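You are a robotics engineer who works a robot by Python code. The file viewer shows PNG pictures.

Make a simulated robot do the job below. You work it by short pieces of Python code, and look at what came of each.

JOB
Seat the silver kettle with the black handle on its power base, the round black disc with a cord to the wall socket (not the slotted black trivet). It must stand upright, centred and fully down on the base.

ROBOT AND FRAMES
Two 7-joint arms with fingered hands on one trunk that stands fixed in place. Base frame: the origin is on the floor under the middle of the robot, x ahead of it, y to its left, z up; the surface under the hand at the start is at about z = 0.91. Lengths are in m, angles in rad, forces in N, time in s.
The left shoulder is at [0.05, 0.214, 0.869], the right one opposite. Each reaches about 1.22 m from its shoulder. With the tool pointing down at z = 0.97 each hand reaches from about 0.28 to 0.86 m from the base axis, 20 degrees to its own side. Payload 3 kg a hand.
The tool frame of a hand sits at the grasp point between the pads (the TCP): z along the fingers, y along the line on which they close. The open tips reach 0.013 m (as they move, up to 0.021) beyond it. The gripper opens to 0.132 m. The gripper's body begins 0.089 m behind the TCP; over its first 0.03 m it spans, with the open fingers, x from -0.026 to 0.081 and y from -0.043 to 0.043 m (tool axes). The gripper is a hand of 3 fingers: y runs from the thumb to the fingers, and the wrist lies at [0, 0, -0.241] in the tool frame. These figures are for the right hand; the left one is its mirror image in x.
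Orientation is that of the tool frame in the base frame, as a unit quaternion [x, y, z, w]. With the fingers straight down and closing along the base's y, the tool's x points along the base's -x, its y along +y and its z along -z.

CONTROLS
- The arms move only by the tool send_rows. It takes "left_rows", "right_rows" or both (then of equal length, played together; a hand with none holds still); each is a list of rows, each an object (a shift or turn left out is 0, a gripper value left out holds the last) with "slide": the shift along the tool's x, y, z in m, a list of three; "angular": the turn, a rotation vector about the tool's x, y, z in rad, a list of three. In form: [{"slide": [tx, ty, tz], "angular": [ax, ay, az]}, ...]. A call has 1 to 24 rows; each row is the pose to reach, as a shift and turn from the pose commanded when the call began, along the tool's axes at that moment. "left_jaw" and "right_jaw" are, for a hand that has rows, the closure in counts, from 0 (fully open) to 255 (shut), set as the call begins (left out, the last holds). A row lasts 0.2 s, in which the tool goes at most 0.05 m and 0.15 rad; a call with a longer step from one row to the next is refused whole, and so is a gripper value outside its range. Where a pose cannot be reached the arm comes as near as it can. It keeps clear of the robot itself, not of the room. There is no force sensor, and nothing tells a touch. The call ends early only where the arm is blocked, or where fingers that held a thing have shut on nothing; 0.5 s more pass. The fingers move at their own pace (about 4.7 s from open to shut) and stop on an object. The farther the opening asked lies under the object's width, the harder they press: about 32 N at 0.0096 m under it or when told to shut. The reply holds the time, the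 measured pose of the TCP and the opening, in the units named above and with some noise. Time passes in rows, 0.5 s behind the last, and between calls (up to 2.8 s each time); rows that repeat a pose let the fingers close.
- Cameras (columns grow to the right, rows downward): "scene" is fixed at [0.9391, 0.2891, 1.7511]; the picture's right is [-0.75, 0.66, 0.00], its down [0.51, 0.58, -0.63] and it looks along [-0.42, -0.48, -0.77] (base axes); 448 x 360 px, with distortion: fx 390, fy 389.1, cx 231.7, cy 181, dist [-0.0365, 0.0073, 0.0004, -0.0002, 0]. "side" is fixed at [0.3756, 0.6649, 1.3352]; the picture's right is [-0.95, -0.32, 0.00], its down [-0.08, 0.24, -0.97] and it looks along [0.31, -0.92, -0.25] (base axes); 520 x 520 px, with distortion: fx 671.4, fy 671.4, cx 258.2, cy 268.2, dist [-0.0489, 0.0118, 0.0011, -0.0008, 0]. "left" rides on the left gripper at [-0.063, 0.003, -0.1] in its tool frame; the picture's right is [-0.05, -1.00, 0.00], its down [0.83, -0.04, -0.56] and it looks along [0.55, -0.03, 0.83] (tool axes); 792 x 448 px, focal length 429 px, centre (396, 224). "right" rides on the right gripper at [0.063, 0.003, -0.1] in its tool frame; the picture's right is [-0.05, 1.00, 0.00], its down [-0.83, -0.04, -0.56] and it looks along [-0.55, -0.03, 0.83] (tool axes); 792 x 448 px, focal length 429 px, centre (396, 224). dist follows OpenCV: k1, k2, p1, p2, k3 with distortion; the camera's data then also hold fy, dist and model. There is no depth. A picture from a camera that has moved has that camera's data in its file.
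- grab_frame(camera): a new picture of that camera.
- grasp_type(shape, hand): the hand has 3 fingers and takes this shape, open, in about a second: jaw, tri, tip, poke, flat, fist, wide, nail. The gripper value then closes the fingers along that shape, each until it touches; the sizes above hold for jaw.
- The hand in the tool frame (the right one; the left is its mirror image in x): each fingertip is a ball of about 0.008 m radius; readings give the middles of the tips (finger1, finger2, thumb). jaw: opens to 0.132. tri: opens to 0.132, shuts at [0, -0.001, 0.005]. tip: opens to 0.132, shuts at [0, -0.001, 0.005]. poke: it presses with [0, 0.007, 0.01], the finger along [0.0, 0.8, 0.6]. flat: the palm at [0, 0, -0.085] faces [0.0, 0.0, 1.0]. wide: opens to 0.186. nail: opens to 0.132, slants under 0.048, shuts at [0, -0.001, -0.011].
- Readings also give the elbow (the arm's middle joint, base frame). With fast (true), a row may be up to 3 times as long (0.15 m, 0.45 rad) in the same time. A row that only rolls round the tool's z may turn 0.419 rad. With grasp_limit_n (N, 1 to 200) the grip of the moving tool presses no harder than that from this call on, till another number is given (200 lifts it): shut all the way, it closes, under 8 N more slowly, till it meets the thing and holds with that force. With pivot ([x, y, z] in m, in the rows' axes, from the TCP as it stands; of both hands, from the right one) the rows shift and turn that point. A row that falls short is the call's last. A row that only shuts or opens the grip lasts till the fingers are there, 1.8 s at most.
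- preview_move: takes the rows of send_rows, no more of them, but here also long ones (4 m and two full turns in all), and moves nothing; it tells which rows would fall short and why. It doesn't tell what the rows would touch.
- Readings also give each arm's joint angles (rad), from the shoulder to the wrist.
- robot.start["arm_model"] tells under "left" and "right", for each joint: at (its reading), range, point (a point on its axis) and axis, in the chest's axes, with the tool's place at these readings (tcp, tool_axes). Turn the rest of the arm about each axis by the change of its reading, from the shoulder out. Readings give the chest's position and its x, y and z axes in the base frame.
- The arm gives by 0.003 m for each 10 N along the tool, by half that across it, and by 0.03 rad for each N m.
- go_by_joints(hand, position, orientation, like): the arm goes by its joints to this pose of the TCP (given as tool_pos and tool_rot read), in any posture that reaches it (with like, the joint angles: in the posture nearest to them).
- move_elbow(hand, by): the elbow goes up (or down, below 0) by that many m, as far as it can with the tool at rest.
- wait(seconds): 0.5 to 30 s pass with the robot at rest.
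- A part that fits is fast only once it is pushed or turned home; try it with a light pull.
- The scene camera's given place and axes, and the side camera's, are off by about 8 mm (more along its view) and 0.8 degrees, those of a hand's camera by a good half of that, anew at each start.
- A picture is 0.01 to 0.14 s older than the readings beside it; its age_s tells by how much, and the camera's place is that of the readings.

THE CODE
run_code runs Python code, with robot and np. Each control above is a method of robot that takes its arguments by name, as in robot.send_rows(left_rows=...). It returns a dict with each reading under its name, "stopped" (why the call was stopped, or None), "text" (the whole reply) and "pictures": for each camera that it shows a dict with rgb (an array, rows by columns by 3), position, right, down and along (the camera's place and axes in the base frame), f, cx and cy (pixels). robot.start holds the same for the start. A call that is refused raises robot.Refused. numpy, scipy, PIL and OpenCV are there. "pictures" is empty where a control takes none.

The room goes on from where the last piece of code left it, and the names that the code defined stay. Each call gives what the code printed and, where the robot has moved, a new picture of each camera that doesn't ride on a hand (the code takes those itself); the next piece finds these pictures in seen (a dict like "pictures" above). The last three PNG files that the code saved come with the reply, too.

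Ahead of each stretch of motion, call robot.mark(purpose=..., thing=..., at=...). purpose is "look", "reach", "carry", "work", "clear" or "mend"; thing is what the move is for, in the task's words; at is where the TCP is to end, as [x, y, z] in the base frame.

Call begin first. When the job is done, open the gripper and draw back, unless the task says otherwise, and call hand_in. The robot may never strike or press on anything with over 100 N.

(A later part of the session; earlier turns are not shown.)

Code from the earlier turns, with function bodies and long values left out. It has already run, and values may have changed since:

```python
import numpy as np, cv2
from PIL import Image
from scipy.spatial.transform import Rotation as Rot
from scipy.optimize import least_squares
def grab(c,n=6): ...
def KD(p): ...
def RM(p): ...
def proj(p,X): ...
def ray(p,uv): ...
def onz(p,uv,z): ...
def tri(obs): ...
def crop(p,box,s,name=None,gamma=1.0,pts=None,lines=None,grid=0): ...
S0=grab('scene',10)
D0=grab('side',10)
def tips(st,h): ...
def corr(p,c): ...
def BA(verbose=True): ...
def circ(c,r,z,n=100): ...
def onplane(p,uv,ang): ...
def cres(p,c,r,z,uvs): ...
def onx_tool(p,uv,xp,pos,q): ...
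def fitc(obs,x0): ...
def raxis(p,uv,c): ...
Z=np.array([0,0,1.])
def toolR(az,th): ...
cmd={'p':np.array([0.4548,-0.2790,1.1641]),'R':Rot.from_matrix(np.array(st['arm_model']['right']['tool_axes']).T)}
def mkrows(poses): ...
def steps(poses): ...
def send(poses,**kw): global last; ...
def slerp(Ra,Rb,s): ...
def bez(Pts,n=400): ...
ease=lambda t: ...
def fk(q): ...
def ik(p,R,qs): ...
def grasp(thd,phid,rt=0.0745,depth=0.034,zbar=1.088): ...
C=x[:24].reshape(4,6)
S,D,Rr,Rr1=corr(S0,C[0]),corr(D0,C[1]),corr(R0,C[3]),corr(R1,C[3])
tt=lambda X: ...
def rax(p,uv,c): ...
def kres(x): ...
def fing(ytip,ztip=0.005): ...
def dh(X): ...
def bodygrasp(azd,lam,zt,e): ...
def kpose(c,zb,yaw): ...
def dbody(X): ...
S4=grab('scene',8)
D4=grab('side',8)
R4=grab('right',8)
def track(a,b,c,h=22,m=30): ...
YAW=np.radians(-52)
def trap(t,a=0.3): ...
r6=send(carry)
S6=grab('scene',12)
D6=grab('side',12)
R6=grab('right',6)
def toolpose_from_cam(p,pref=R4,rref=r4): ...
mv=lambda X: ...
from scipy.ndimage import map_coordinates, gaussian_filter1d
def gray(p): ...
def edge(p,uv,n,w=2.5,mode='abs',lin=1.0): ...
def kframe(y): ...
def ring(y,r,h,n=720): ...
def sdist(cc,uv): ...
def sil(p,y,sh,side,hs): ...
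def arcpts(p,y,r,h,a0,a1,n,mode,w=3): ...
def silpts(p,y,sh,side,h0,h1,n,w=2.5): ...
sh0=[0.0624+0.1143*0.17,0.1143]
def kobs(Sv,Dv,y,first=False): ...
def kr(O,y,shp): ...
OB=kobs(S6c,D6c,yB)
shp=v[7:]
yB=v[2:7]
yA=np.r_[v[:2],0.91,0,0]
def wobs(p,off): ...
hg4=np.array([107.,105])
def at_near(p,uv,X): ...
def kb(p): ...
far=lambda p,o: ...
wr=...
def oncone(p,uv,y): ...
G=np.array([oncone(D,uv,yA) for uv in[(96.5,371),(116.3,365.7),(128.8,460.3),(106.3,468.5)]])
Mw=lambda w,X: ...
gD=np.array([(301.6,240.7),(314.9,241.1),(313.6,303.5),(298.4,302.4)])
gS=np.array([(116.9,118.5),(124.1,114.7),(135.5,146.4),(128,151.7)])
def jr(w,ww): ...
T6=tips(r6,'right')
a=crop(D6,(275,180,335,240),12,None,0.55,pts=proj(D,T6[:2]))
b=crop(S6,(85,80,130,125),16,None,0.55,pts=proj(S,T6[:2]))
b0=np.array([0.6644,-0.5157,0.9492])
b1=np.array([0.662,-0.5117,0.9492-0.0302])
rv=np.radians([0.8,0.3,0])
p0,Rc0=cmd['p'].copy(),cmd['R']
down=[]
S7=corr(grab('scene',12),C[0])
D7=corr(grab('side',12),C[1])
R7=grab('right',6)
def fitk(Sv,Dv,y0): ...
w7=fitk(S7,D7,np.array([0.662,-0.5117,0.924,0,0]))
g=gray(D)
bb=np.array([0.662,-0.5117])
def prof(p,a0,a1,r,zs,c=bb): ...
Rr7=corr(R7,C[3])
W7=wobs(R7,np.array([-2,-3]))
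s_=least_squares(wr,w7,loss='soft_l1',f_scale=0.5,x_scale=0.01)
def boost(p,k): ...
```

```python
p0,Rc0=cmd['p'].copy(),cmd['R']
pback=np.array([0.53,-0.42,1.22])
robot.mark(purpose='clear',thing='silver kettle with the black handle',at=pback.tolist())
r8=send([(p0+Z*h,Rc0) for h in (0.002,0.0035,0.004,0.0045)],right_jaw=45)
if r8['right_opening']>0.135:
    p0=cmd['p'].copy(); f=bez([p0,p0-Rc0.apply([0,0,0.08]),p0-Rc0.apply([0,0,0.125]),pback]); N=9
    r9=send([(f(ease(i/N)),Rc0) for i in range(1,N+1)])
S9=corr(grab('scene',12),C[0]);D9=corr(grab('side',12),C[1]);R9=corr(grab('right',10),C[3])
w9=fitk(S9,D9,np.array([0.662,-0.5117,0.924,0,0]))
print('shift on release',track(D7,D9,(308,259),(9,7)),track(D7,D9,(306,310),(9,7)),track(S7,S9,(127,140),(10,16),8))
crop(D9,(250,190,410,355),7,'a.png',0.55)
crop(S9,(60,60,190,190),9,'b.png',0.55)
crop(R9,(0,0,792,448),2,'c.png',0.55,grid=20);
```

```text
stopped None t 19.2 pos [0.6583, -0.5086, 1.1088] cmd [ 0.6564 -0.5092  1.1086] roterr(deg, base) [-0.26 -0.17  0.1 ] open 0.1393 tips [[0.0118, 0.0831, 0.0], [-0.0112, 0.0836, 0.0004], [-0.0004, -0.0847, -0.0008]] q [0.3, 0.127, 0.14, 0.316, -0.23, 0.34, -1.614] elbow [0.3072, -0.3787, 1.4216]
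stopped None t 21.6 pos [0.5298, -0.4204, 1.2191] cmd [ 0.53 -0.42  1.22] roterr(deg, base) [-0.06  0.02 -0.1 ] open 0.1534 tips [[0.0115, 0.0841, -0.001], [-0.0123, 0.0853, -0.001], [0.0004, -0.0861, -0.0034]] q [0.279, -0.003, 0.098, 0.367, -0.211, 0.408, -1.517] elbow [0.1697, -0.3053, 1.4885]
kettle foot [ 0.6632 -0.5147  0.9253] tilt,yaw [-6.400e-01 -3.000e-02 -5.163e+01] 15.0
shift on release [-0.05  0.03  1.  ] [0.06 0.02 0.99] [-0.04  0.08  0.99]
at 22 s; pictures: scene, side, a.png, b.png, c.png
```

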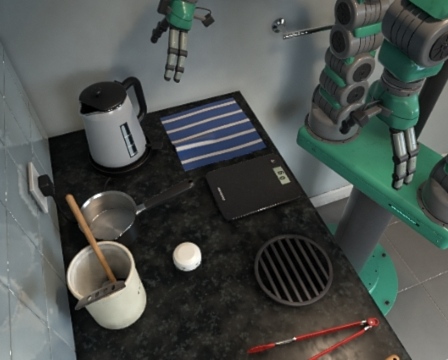

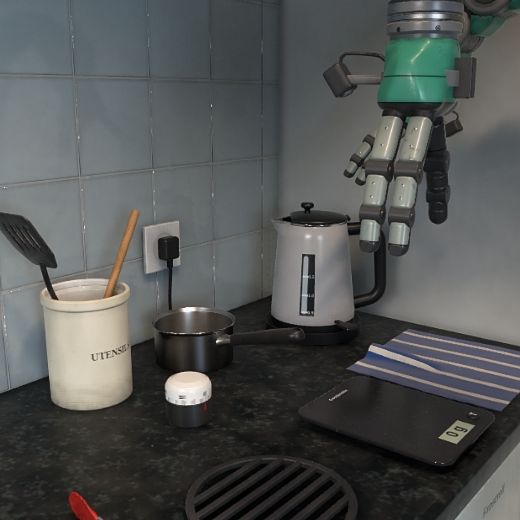

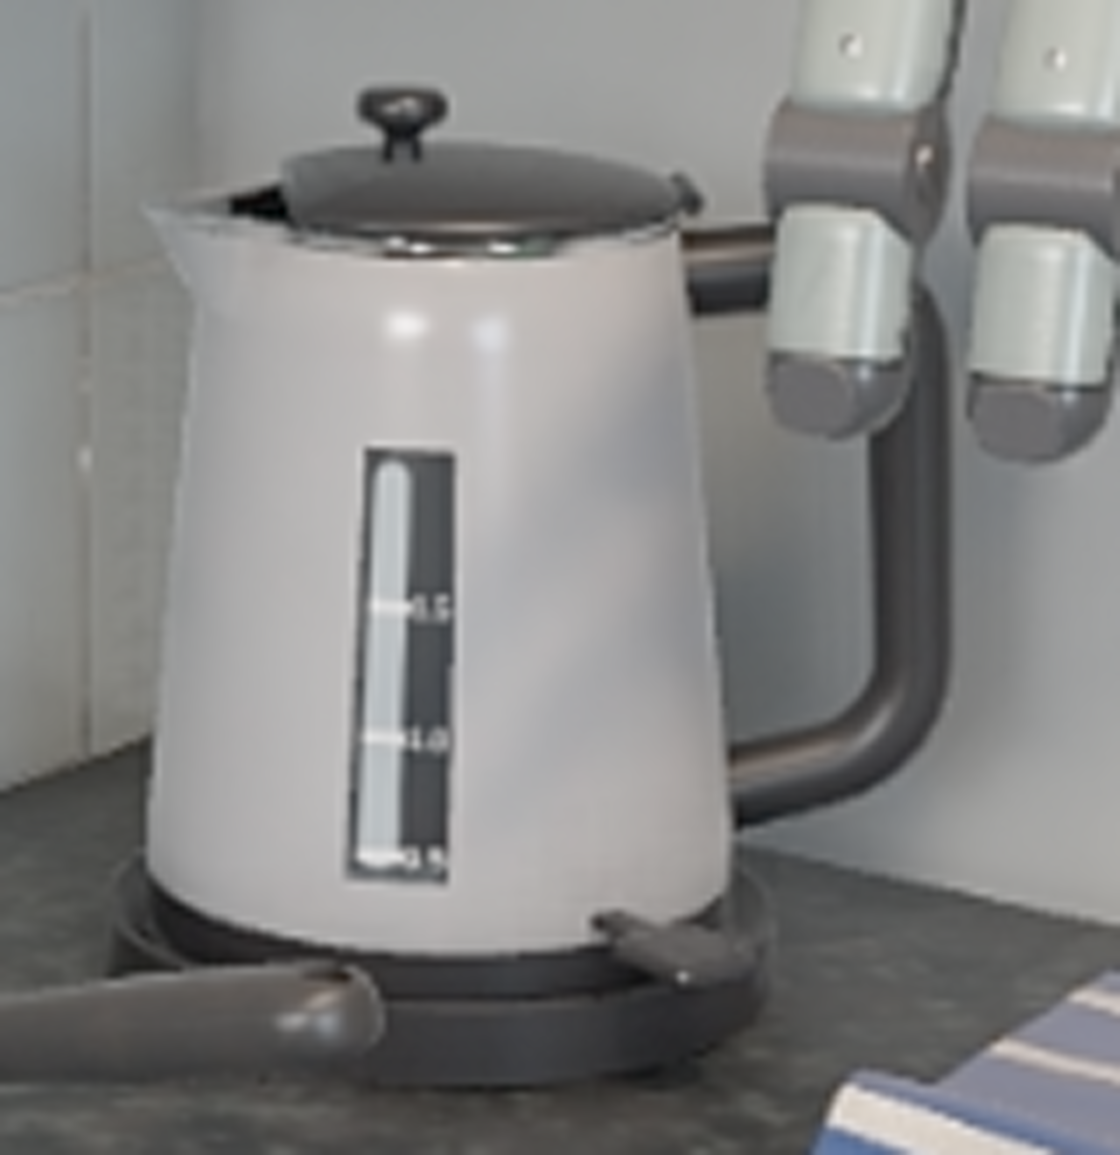

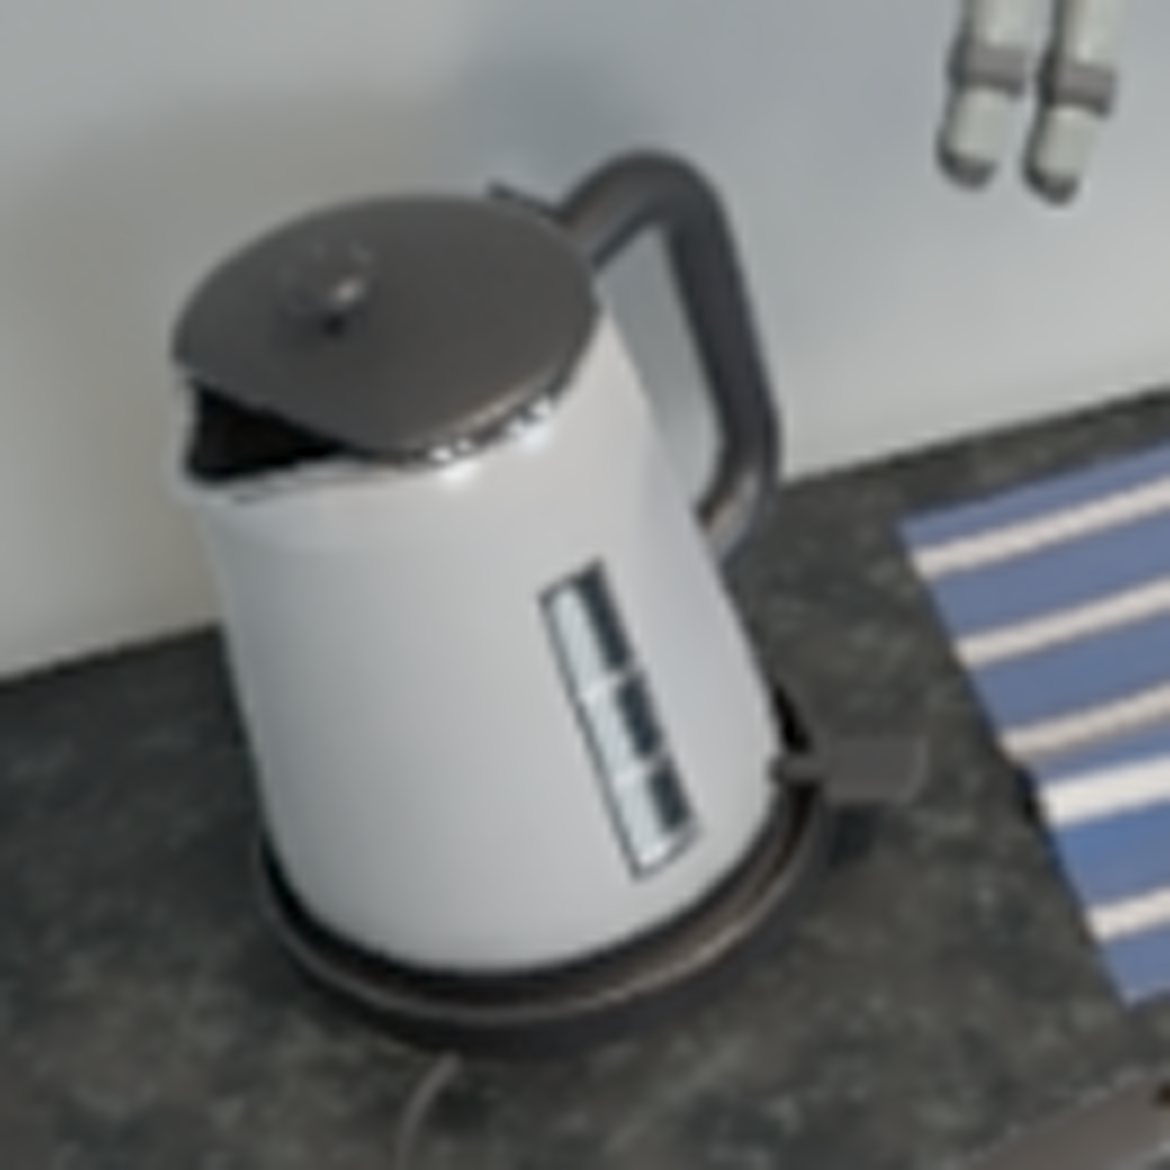

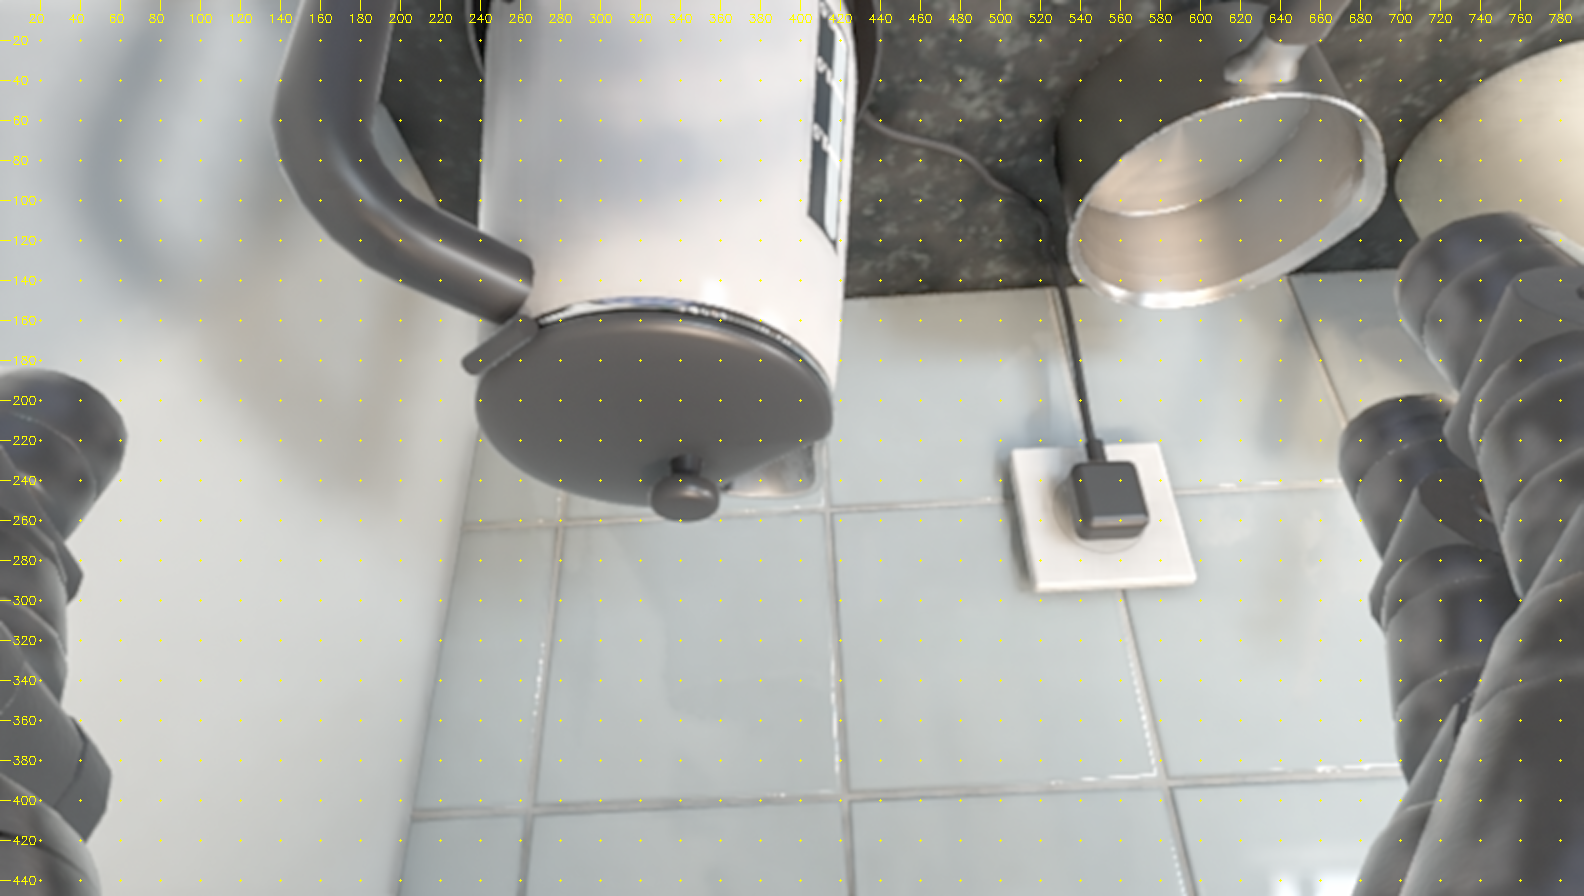

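```python
y0=np.array([0.6628,-0.513,0.9255,0,0])
O9=kobs(S9,D9,y0)+[(R9,'s',-1,silpts(R9,y0,sh0,-1,0.035,0.125,14,4)),(R9,'s',1,silpts(R9,y0,sh0,1,0.05,0.16,14,4))]
s_=least_squares(lambda w:kr(O9,w,shp),y0,x_scale=0.01,loss='soft_l1',f_scale=0.3); print('kettle',s_.x[:3].round(4),'tilt deg',np.degrees(s_.x[3:]).round(2),s_.fun.std().round(2))
rp=[edge(R9,np.array(uv,float),(1,0),2.5,'max')[0] for uv in[(234.5,6),(235,14),(237,24),(438.5,20),(438,30),(436.5,40),(433.5,50)]]
print(np.round(rp,1).tolist())
s2=least_squares(lambda w:cres(R9,w,0.0893,0.9328,rp),bb,x_scale=0.01); print('base rim centre',s2.x.round(4),s2.fun.round(1))
print('switch',tri([(S9,(163,148.3)),(D9,(348,330))])[0]-s_.x[:3],'start height',0.9357-0.91)
sw=Mw(np.r_[s_.x,w9[5]],np.array([[0.6708,0.0407,0.9357],[0.6747,0.0182,0.9353],[0.7995,0.0629,1.1336]]))
crop(R9,(215,0,455,130),6,'a.png',0.5,pts=rp)
crop(D9,(255,195,395,350),7,'b.png',0.5,pts=proj(D9,sw))
Image.fromarray(np.hstack([crop(S0,(0,0,448,360),2,None,0.7),crop(S9,(0,0,448,360),2,None,0.7)])).save('c.png')
```

```text
kettle [ 0.6631 -0.5149  0.9242] tilt deg [ 0.04 -0.08] 0.62
[[233.6, 6.0], [234.7, 14.0], [236.8, 24.0], [439.6, 20.0], [438.5, 30.0], [436.4, 40.0], [433.2, 50.0]]
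base rim centre [ 0.6622 -0.5133] [ 0.3  0.1  0.1  0.1 -0.   0.1  0.4]
switch [-0.08853516  0.0981873   0.02552175] start height 0.025699999999999945
at 22 s; pictures: a.png, b.png, c.png
```

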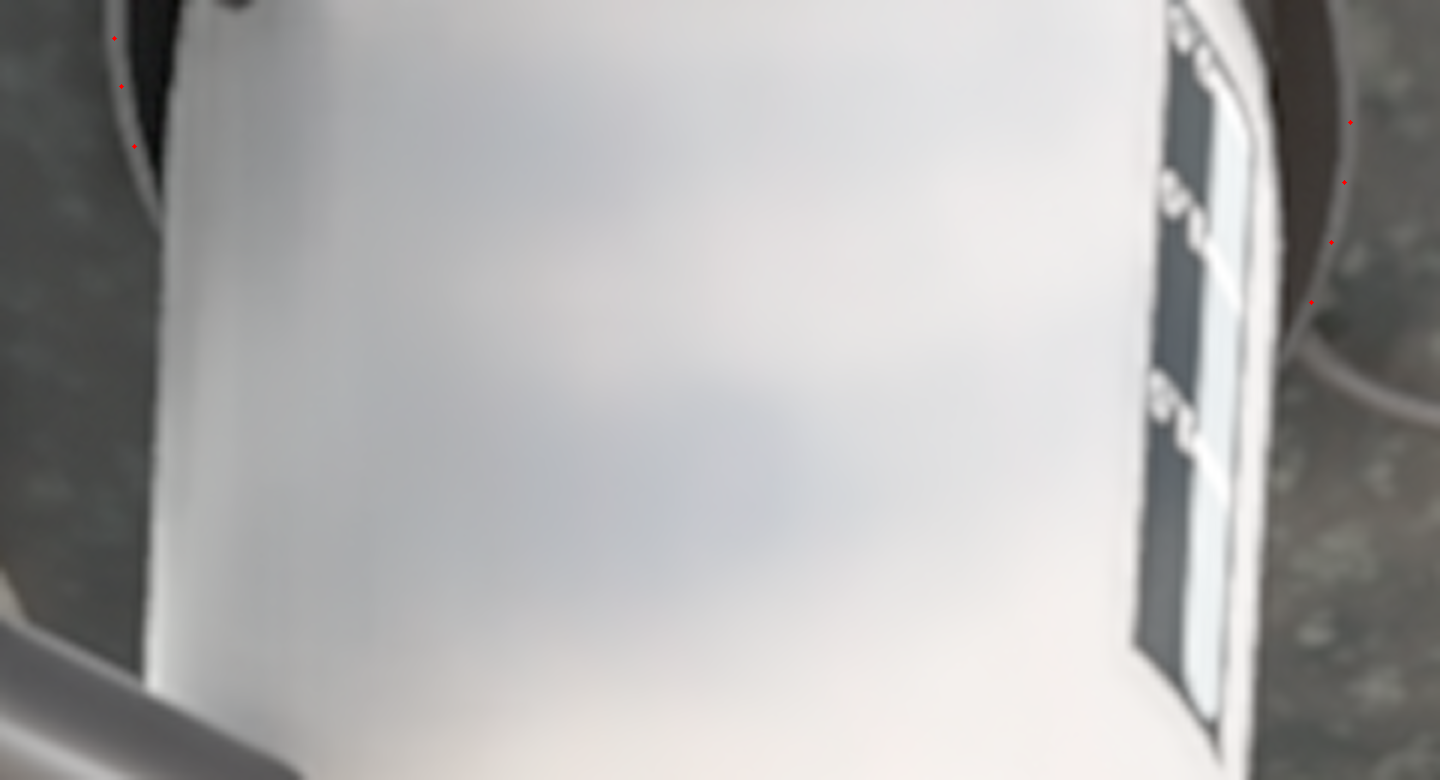

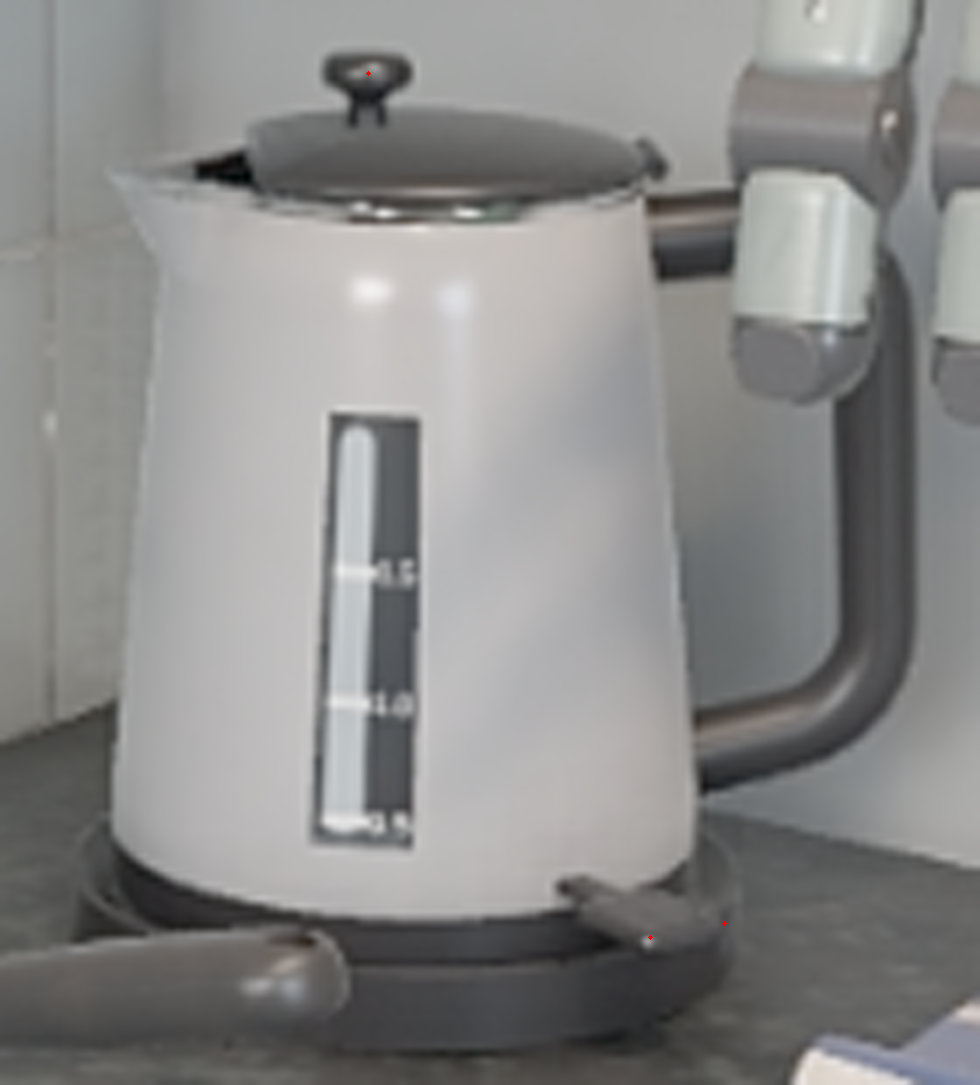

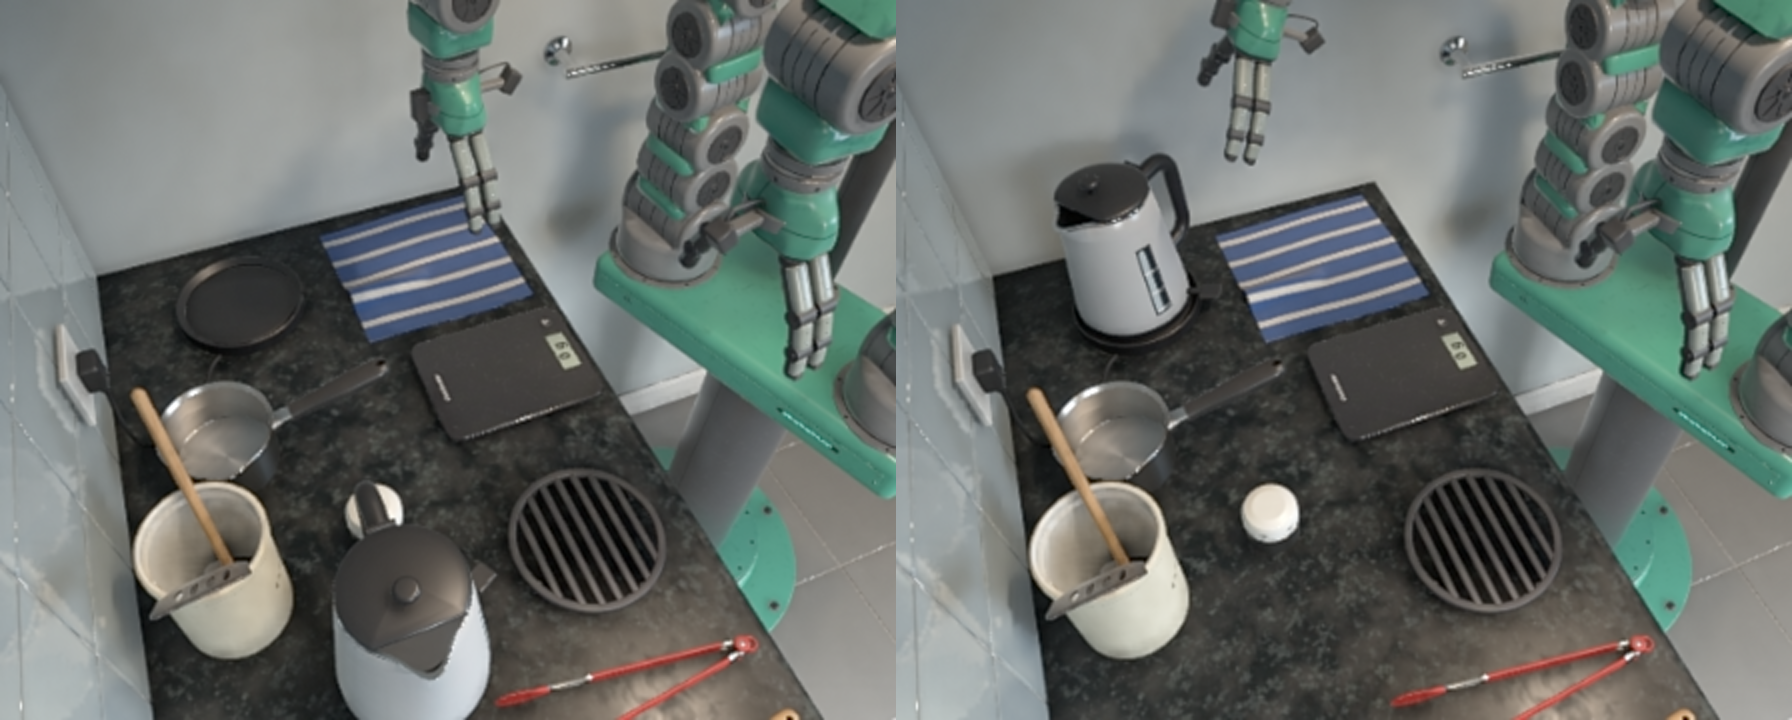

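Request:
hand_in()

```text
Handed in.
```

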